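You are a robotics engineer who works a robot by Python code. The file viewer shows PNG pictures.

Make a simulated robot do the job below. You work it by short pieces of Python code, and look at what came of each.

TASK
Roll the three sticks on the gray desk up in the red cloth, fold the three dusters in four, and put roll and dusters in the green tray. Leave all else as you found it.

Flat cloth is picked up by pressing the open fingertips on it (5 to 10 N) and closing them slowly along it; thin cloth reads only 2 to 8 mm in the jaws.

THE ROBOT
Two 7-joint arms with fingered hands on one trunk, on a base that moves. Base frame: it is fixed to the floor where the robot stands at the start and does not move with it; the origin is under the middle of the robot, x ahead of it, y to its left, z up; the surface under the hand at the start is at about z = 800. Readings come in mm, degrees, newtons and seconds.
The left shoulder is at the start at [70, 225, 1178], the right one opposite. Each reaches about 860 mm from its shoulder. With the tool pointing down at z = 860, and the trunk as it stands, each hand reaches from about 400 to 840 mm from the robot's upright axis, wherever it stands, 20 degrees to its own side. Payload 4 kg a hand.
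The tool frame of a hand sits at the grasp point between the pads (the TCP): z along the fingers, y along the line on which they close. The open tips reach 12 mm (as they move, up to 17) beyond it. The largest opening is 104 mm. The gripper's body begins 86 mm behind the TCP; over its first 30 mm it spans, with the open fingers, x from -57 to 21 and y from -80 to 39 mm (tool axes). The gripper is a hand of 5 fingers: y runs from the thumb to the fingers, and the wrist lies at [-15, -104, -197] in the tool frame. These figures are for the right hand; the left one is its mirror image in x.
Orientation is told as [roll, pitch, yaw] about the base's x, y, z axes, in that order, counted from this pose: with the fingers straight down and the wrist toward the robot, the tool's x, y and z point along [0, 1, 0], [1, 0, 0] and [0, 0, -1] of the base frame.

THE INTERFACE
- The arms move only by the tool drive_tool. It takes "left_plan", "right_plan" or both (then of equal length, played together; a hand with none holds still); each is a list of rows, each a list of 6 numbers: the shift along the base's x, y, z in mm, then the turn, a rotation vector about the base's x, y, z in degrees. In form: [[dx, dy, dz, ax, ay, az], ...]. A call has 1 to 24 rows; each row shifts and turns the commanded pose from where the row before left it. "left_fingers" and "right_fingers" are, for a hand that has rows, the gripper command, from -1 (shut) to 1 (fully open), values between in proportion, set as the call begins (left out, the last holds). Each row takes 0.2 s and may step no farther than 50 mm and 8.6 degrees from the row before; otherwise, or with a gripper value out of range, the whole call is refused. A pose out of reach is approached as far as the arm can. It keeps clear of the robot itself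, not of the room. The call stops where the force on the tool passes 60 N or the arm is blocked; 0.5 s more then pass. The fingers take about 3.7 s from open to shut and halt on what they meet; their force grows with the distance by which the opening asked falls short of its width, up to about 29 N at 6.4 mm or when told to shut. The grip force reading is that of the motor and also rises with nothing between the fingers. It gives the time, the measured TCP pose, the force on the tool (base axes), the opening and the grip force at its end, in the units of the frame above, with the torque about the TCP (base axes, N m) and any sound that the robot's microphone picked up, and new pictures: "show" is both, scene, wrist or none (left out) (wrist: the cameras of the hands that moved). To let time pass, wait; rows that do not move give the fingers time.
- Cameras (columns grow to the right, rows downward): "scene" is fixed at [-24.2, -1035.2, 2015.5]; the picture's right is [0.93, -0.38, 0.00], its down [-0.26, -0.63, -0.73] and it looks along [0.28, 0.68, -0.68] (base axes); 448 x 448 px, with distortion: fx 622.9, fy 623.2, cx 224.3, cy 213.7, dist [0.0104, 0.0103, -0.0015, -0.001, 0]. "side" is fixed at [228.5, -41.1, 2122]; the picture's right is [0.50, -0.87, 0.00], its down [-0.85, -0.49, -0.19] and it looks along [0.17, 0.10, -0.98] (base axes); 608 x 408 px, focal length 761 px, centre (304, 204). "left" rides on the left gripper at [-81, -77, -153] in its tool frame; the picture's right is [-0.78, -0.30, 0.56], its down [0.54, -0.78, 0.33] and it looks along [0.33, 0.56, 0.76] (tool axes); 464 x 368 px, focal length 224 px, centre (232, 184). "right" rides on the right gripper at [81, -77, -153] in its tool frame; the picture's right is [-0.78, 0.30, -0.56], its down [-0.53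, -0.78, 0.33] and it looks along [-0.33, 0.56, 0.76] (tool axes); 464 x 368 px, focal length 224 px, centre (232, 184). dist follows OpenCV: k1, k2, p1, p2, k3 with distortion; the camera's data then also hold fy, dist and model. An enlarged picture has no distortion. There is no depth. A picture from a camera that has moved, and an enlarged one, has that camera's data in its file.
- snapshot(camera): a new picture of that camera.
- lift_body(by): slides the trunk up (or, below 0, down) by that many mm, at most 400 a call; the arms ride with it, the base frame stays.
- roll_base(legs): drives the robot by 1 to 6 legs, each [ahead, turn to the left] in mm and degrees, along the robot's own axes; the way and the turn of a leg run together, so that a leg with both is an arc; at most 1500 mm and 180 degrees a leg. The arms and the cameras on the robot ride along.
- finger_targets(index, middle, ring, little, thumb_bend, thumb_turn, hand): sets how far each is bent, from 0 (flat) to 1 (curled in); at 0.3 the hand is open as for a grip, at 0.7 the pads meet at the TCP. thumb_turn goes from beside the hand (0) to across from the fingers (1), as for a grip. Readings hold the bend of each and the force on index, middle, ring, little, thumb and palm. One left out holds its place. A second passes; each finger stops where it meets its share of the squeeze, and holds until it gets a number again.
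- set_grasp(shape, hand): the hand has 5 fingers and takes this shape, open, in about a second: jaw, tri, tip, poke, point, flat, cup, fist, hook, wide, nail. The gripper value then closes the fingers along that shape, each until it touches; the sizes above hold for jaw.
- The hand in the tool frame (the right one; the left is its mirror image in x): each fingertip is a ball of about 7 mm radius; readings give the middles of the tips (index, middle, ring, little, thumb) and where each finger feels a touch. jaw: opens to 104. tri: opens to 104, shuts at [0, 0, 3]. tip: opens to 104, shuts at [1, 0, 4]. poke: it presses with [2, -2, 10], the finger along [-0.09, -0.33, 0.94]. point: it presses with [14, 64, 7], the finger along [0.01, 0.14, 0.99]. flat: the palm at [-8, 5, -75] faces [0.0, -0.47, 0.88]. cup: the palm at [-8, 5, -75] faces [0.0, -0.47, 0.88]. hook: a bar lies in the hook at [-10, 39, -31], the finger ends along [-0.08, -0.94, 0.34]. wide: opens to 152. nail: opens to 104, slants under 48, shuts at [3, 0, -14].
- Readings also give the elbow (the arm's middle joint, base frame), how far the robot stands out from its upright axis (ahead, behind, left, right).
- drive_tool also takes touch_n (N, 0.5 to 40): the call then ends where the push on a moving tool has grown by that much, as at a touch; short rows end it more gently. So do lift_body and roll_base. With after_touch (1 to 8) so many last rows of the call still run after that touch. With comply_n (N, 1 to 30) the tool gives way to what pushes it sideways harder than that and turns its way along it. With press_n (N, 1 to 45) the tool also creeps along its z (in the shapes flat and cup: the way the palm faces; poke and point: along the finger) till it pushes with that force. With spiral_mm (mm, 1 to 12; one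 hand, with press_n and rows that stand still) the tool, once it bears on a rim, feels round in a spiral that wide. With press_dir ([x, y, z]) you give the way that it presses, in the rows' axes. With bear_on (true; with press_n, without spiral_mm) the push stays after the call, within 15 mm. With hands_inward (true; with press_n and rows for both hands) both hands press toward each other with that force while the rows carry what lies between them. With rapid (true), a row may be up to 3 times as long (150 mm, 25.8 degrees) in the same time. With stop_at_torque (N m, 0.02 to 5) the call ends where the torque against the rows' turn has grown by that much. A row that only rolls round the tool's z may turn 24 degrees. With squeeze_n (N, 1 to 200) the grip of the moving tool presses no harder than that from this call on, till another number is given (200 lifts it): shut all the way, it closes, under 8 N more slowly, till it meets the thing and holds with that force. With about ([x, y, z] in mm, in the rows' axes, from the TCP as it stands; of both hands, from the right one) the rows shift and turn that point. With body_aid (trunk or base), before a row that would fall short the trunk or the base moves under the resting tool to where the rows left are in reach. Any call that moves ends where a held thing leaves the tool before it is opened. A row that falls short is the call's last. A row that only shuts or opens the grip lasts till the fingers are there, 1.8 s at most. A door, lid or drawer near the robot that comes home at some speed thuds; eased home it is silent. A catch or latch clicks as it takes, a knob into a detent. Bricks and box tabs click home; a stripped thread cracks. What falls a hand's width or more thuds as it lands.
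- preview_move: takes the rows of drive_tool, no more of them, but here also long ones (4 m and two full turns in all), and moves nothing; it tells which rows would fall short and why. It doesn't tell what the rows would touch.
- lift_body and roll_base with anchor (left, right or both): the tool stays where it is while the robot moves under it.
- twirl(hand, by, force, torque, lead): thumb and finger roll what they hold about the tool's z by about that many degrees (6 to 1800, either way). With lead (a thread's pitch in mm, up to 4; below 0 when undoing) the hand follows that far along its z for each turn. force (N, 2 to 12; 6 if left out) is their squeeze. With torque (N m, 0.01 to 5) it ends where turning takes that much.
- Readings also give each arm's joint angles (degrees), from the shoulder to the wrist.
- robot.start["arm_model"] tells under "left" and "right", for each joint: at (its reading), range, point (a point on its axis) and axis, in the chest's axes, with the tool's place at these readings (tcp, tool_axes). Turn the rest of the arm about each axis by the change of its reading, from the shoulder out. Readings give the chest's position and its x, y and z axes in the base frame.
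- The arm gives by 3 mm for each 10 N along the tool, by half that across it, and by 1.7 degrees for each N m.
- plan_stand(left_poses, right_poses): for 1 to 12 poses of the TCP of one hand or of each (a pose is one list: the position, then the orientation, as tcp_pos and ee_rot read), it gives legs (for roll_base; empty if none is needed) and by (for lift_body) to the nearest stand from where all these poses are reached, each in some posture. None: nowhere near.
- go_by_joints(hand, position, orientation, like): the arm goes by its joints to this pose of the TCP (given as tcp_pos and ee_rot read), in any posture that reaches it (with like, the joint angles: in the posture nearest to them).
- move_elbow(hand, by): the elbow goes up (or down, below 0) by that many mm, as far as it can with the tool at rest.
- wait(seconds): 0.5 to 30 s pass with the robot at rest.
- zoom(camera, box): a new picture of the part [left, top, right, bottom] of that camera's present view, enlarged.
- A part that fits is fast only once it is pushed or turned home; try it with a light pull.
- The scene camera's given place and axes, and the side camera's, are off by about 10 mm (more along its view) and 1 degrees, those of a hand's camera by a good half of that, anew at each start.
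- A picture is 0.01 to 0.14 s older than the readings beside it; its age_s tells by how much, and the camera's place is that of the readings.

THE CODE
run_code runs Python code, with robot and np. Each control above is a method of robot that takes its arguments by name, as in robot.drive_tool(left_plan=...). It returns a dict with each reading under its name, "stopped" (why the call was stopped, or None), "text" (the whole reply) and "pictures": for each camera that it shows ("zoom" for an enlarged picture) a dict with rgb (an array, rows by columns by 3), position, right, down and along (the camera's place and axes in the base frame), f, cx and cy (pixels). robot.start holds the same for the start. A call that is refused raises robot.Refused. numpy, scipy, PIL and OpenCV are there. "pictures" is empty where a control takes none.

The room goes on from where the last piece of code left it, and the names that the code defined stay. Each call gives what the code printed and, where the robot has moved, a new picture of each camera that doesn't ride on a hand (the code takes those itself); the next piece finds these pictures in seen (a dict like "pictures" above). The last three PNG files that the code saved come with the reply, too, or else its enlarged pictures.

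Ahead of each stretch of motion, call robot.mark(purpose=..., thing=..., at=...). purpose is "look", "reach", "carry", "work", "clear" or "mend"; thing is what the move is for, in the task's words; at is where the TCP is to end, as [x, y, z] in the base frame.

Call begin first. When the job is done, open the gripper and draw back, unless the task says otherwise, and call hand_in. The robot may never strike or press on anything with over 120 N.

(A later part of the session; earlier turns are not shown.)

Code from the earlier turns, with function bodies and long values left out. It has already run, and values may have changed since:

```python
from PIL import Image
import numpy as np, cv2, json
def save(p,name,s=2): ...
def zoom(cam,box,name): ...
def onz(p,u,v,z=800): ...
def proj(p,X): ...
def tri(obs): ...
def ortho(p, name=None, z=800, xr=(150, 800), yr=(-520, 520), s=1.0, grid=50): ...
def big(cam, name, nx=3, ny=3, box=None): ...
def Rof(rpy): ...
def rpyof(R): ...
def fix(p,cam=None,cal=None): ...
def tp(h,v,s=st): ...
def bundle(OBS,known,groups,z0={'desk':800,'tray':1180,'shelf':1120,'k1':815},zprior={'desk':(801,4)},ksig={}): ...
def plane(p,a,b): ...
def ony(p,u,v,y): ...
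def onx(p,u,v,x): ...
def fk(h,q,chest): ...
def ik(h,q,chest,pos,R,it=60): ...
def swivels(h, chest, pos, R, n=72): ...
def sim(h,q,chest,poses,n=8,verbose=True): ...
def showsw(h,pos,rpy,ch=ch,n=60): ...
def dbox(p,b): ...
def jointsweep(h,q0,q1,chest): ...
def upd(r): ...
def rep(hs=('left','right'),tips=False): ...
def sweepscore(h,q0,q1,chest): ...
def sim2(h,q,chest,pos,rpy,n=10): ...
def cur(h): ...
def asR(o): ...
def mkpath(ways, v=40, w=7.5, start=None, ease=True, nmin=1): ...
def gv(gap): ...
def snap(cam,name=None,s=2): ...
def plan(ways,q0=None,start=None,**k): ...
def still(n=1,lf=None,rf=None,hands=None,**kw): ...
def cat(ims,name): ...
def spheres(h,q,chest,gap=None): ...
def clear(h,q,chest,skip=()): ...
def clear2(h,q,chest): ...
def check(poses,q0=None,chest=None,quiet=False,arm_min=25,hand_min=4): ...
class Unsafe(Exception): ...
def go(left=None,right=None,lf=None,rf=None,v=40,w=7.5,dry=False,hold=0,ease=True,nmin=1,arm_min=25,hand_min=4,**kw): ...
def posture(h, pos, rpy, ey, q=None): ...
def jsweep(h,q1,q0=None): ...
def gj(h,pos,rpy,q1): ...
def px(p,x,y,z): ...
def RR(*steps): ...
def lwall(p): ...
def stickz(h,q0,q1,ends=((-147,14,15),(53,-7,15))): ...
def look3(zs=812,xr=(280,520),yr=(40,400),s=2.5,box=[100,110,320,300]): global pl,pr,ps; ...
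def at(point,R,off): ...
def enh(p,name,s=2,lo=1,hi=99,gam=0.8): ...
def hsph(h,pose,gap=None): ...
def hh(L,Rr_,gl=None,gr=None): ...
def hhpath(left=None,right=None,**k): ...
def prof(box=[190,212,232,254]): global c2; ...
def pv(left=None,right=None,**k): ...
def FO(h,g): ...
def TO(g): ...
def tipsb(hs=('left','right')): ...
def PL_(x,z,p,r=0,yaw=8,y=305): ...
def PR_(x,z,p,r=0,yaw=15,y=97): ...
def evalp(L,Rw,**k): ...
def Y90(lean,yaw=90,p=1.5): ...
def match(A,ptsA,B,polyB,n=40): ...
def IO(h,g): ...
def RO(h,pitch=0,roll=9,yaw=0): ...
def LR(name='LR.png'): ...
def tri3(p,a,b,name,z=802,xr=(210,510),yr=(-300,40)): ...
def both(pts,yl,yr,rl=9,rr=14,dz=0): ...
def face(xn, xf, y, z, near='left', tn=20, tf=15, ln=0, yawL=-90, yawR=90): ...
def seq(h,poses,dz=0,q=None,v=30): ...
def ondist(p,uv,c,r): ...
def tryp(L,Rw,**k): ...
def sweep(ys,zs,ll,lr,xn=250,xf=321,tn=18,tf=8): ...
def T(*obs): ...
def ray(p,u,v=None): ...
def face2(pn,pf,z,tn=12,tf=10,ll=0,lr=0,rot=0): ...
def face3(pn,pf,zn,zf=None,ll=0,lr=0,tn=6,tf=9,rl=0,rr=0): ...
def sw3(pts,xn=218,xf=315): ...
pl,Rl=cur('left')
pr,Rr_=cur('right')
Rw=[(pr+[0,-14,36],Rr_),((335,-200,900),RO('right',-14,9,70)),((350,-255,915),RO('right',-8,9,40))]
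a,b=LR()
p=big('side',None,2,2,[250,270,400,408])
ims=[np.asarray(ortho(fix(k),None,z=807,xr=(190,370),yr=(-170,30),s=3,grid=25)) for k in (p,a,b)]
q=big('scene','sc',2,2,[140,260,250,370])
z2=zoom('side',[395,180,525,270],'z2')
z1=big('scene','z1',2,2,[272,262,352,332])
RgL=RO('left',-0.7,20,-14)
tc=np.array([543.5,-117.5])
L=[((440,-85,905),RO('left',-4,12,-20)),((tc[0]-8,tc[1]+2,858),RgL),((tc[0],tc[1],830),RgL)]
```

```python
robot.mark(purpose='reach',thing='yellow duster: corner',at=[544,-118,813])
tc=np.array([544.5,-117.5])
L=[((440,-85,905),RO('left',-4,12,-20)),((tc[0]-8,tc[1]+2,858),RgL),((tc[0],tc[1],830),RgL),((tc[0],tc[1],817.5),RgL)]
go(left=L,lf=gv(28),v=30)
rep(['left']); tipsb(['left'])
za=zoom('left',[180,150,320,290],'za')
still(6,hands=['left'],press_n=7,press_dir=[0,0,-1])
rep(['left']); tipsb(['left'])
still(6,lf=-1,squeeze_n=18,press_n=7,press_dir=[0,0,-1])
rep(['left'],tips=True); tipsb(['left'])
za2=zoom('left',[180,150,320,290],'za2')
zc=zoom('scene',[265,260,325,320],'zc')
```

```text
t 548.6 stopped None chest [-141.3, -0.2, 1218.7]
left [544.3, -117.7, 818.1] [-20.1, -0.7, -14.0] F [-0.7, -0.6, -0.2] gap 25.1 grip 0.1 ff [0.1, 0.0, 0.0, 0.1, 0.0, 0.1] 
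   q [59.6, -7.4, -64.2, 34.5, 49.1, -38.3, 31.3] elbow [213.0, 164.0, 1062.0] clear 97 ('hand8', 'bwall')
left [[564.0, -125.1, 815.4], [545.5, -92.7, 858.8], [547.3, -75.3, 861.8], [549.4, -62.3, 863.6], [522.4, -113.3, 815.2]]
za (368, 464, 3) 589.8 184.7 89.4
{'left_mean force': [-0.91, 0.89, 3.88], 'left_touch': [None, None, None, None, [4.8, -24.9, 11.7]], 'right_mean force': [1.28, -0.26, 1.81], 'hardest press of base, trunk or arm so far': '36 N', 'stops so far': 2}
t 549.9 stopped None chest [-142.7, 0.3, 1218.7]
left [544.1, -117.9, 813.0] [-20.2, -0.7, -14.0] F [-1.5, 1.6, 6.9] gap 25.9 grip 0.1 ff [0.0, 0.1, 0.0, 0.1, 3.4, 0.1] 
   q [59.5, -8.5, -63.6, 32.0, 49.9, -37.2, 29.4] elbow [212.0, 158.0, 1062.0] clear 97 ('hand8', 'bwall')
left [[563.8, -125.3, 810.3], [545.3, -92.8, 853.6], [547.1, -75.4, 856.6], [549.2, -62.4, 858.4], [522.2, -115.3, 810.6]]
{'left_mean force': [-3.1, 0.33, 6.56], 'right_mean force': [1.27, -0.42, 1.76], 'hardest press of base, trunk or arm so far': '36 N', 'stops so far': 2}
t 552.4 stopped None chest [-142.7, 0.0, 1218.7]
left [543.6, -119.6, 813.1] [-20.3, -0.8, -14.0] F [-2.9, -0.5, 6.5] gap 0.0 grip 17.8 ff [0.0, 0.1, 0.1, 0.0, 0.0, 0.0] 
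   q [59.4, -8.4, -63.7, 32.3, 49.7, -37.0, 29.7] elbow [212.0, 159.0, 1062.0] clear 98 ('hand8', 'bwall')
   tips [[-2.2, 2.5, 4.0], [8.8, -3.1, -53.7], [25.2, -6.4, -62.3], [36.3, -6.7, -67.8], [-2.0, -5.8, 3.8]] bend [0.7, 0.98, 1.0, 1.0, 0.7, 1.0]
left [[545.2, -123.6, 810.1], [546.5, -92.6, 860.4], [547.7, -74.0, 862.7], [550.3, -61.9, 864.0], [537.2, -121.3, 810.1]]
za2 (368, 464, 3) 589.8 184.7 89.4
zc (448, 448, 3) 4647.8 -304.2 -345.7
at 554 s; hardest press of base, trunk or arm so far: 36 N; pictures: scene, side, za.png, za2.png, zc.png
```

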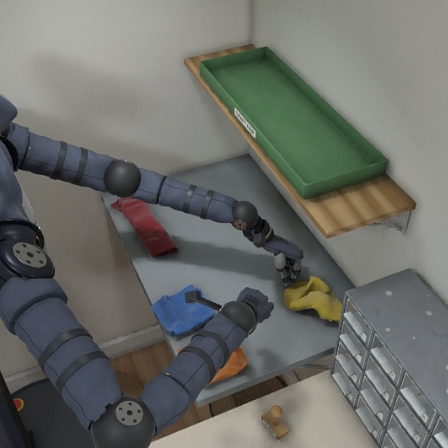

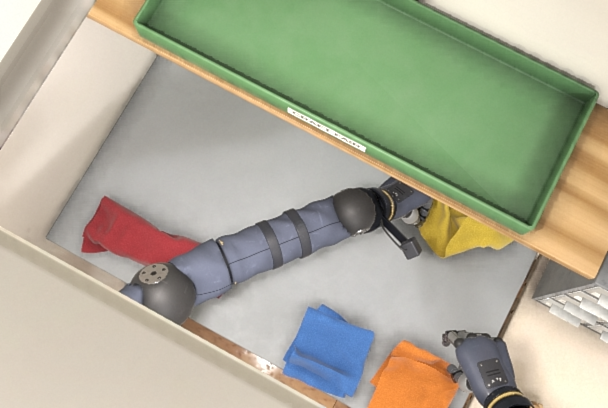

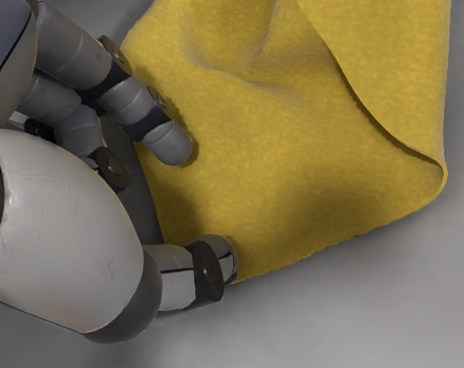

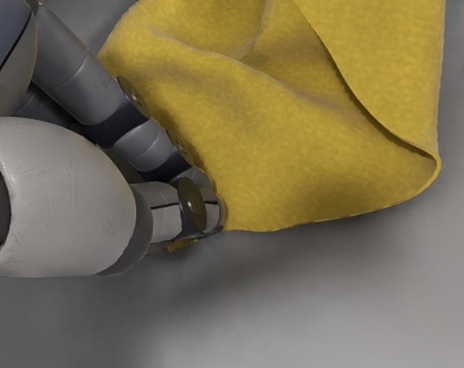

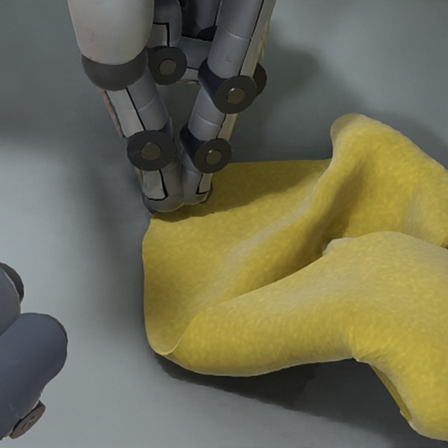

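```python
go(left=[((542,-118,836),RgL)],v=10)
rep(['left'],tips=True)
a=big('left','La',2,2); a['cam']='left'
zc=zoom('scene',[265,260,325,320],'zc')
ortho(fix(a),'o11.png',z=803,xr=(480,600),yr=(-220,-70),s=5,grid=10)
```

```text
t 557.5 stopped None chest [-141.3, -0.1, 1219.3]
left [542.4, -116.2, 831.2] [-19.6, -0.8, -13.9] F [0.4, -0.7, -1.5] gap 0.0 grip 3.2 ff [0.1, 0.0, 0.0, 0.1, 0.0, 0.0] 
   q [62.5, -4.5, -72.9, 39.2, 52.9, -38.5, 37.8] elbow [222.0, 180.0, 1073.0] clear 99 ('hand8', 'bwall')
   tips [[-1.8, 4.4, 4.4], [8.8, -1.7, -60.0], [25.0, -2.9, -66.2], [37.1, -4.7, -70.8], [0.2, -6.4, 2.8]] bend [0.68, 1.0, 1.0, 1.0, 0.7, 1.0]
zc (448, 448, 3) 4647.8 -304.2 -345.7
at 557 s; hardest press of base, trunk or arm so far: 36 N; pictures: scene, side, La.png, zc.png, o11.png
```

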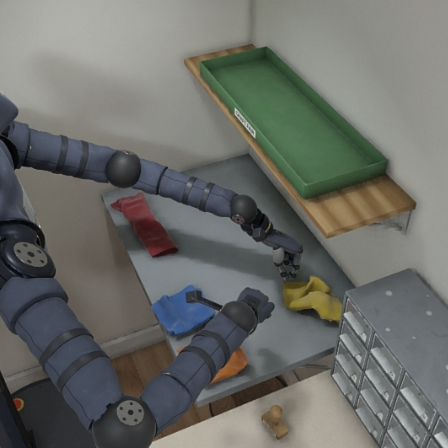

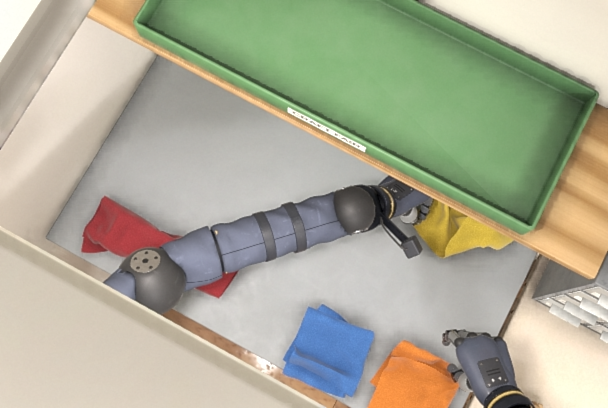

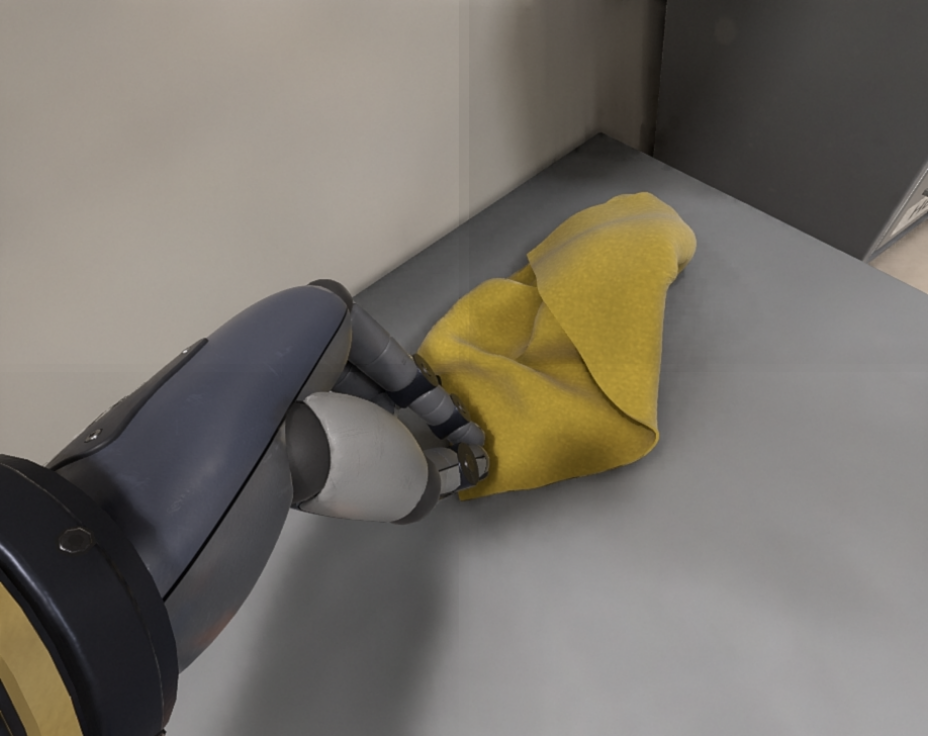

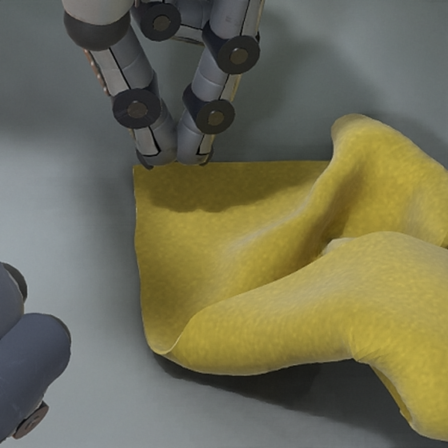

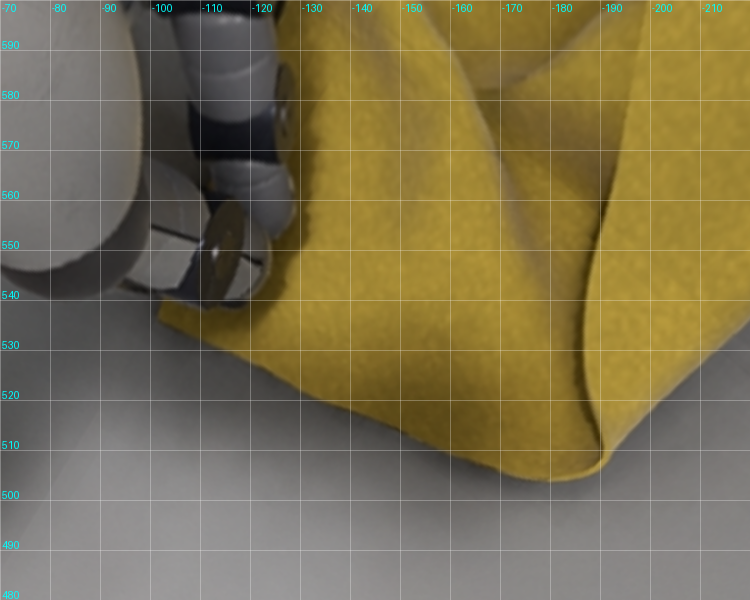

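```python
za=zoom('left',[230,85,360,200],'za'); za['cam']='left'
z1=big('scene','z1',2,2,[272,262,352,332]); z1['cam']='scene'
z2=zoom('side',[395,180,525,270],'z2'); z2['cam']='side'
zb=zoom('right',[215,120,330,210],'zb'); zb['cam']='right'
enh(za,'e1',2,0.8); save(z1,'e2.png',1); enh(zb,'e3',2,0.8)
```

```text
za (368, 464, 3) 718.0 30.4 316.8
z2 (408, 608, 3) 3451.4 -403.2 108.8
zb (368, 464, 3) 905.3 68.6 260.7
at 557 s; hardest press of base, trunk or arm so far: 36 N; pictures: e1.png, e2.png, e3.png
```

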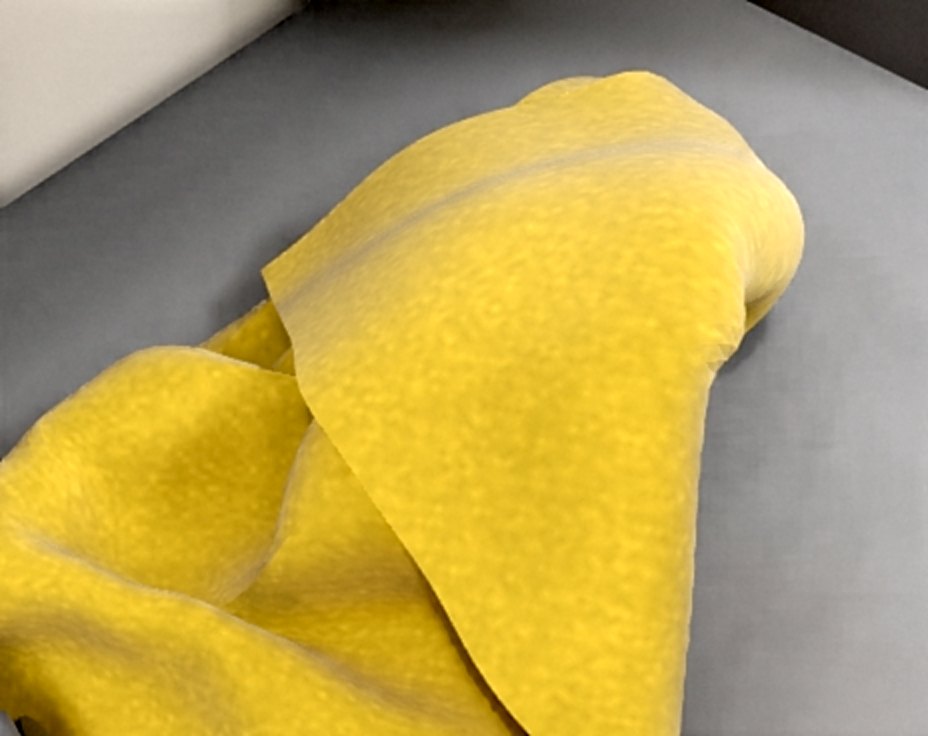

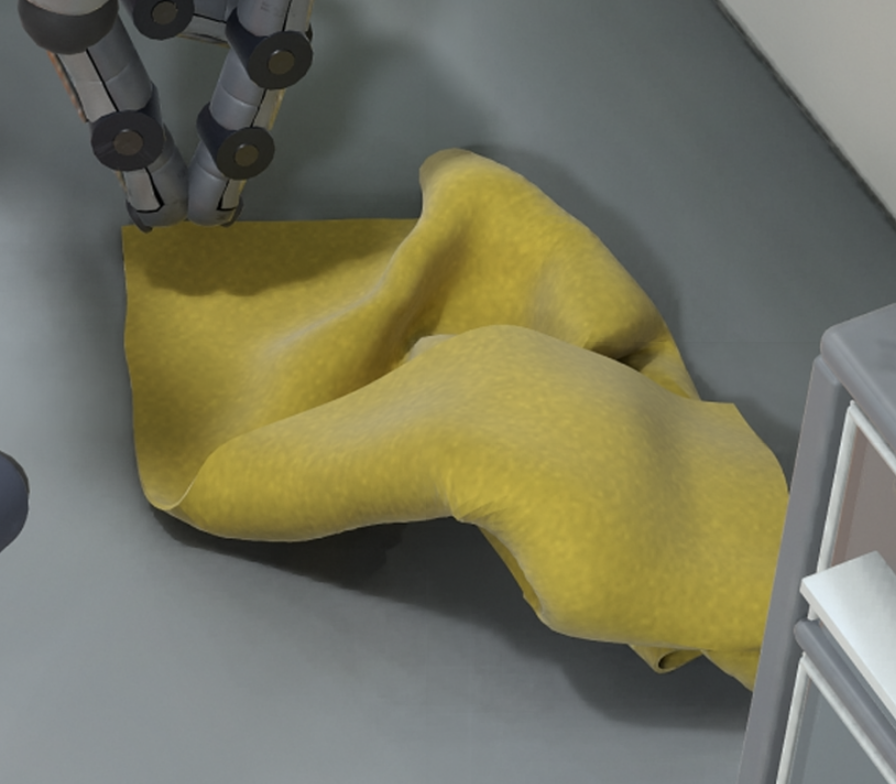

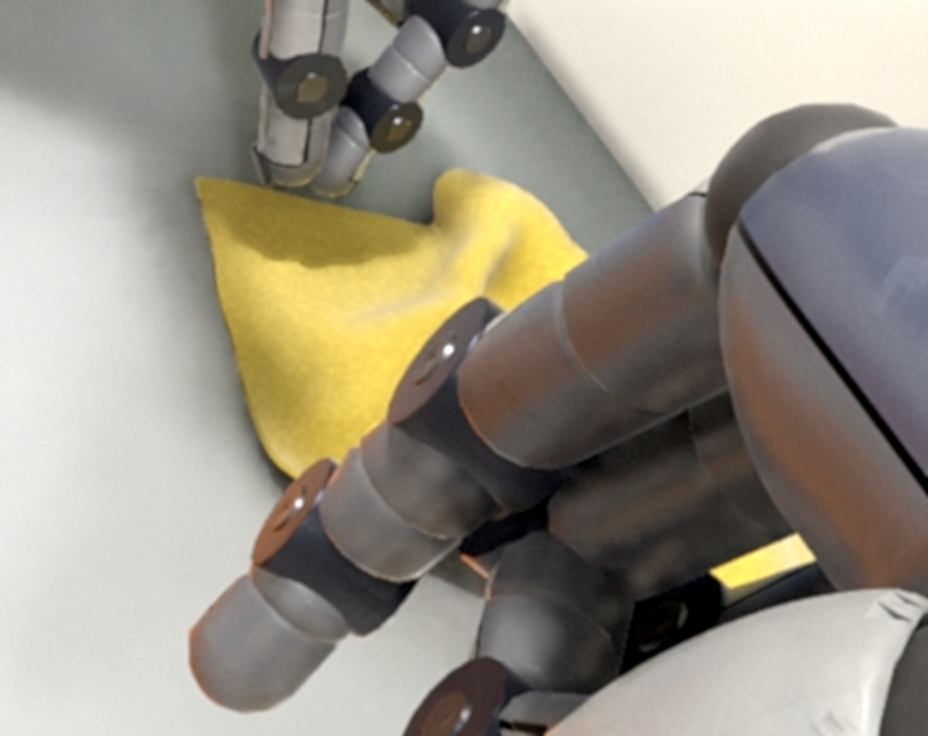

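```python
import inspect, time
rep()
```

```text
t 557.5 stopped None chest [-141.3, -0.1, 1219.3]
left [542.4, -116.2, 831.2] [-19.6, -0.8, -13.9] F [0.4, -0.7, -1.5] gap 0.0 grip 3.2 ff [0.1, 0.0, 0.0, 0.1, 0.0, 0.0] 
   q [62.5, -4.5, -72.9, 39.2, 52.9, -38.5, 37.8] elbow [222.0, 180.0, 1073.0] clear 99 ('hand8', 'bwall')
right [350.1, -254.5, 915.7] [9.1, -8.2, 40.1] F [0.8, -0.2, 1.9] gap 28.9 grip 0.0 ff [0.0, 0.0, 0.1, 0.0, 0.1, 0.1] 
   q [50.9, 73.0, -67.5, 109.5, 92.7, -35.7, -12.5] elbow [21.0, -535.0, 1153.0] clear 127 ('hand8', 'cab')
at 557 s; hardest press of base, trunk or arm so far: 36 N; pictures: none, as the robot has not moved
```

```python
a,b=LR()
s1=snap('scene','scene.png',3)
s2=snap('side','side.png',3)
```

```text
at 557 s; hardest press of base, trunk or arm so far: 36 N; pictures: LR.png, scene.png.png, side.png.png
```

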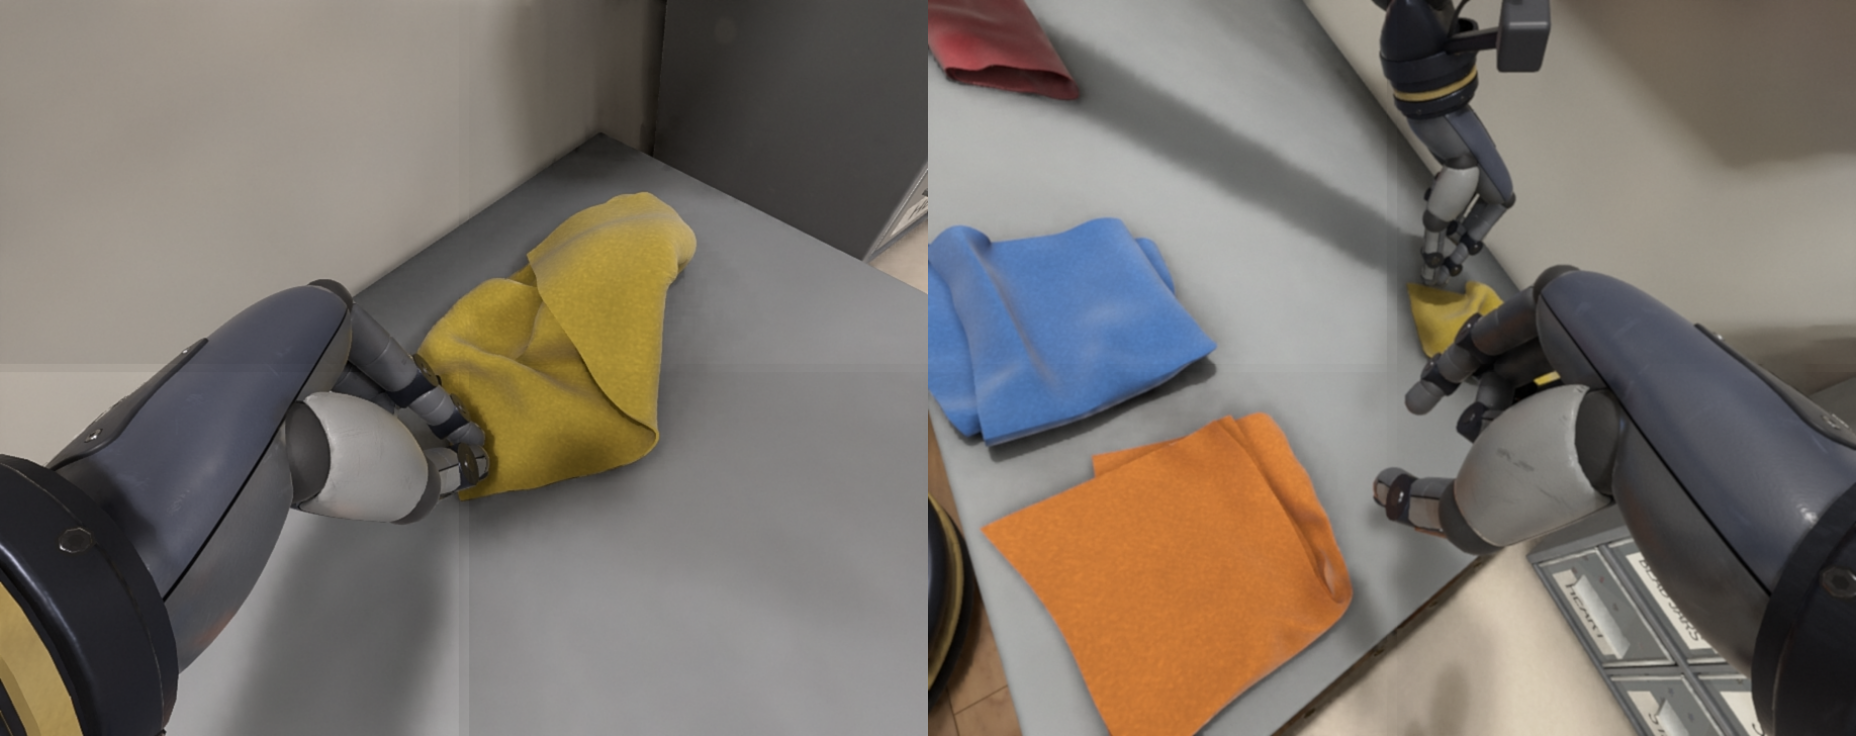

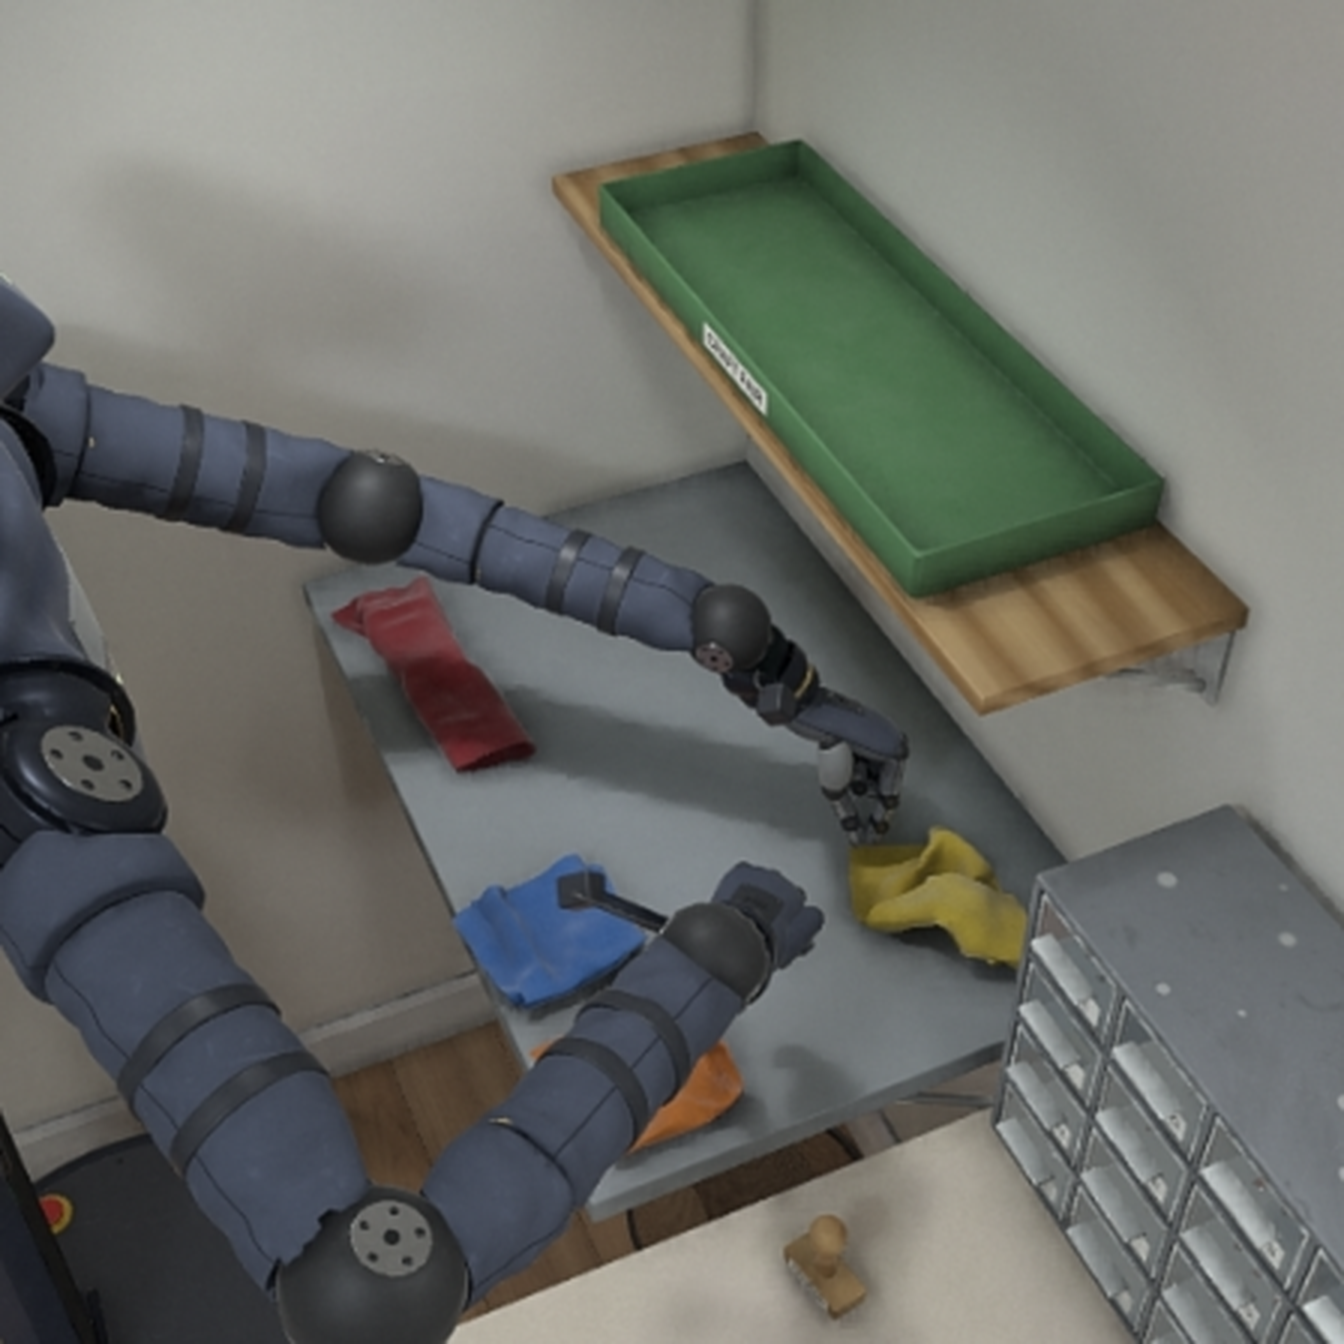

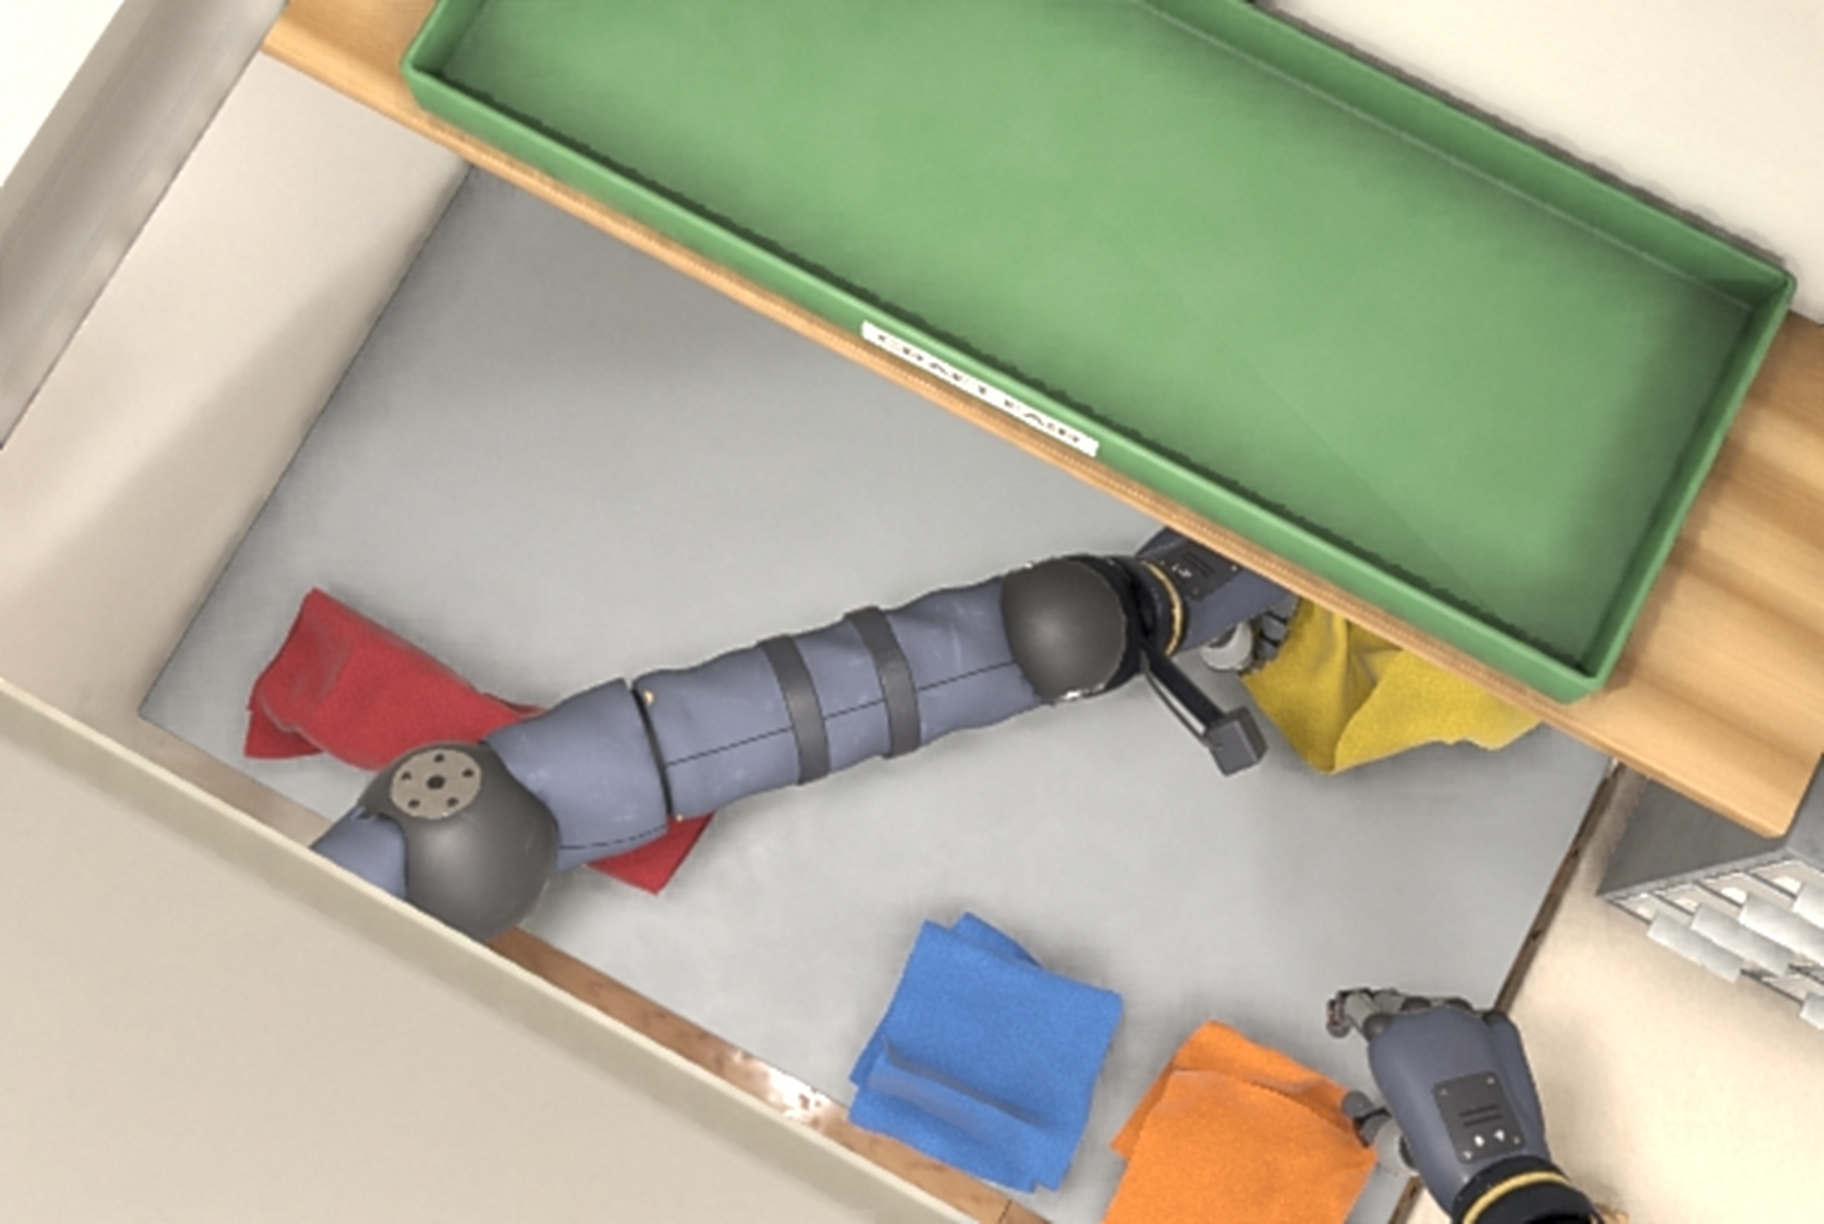

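```python
za=zoom('left',[200,80,370,260],'za'); za['cam']='left'
enh(za,'za_e',3)
z1=big('scene',None,2,2,box=[270,260,360,340]); enh(z1,'z1_e',2)
z2=big('side',None,2,2,box=[400,180,530,270]); enh(z2,'z2_e',1.5)
print(za['rgb'].shape,z1['rgb'].shape,z2['rgb'].shape)
```

```text
za (368, 464, 3) 458.7 123.6 212.6
(368, 464, 3) (796, 896, 3) (816, 1178, 3)
at 557 s; hardest press of base, trunk or arm so far: 36 N; pictures: za_e.png, z1_e.png, z2_e.png
```

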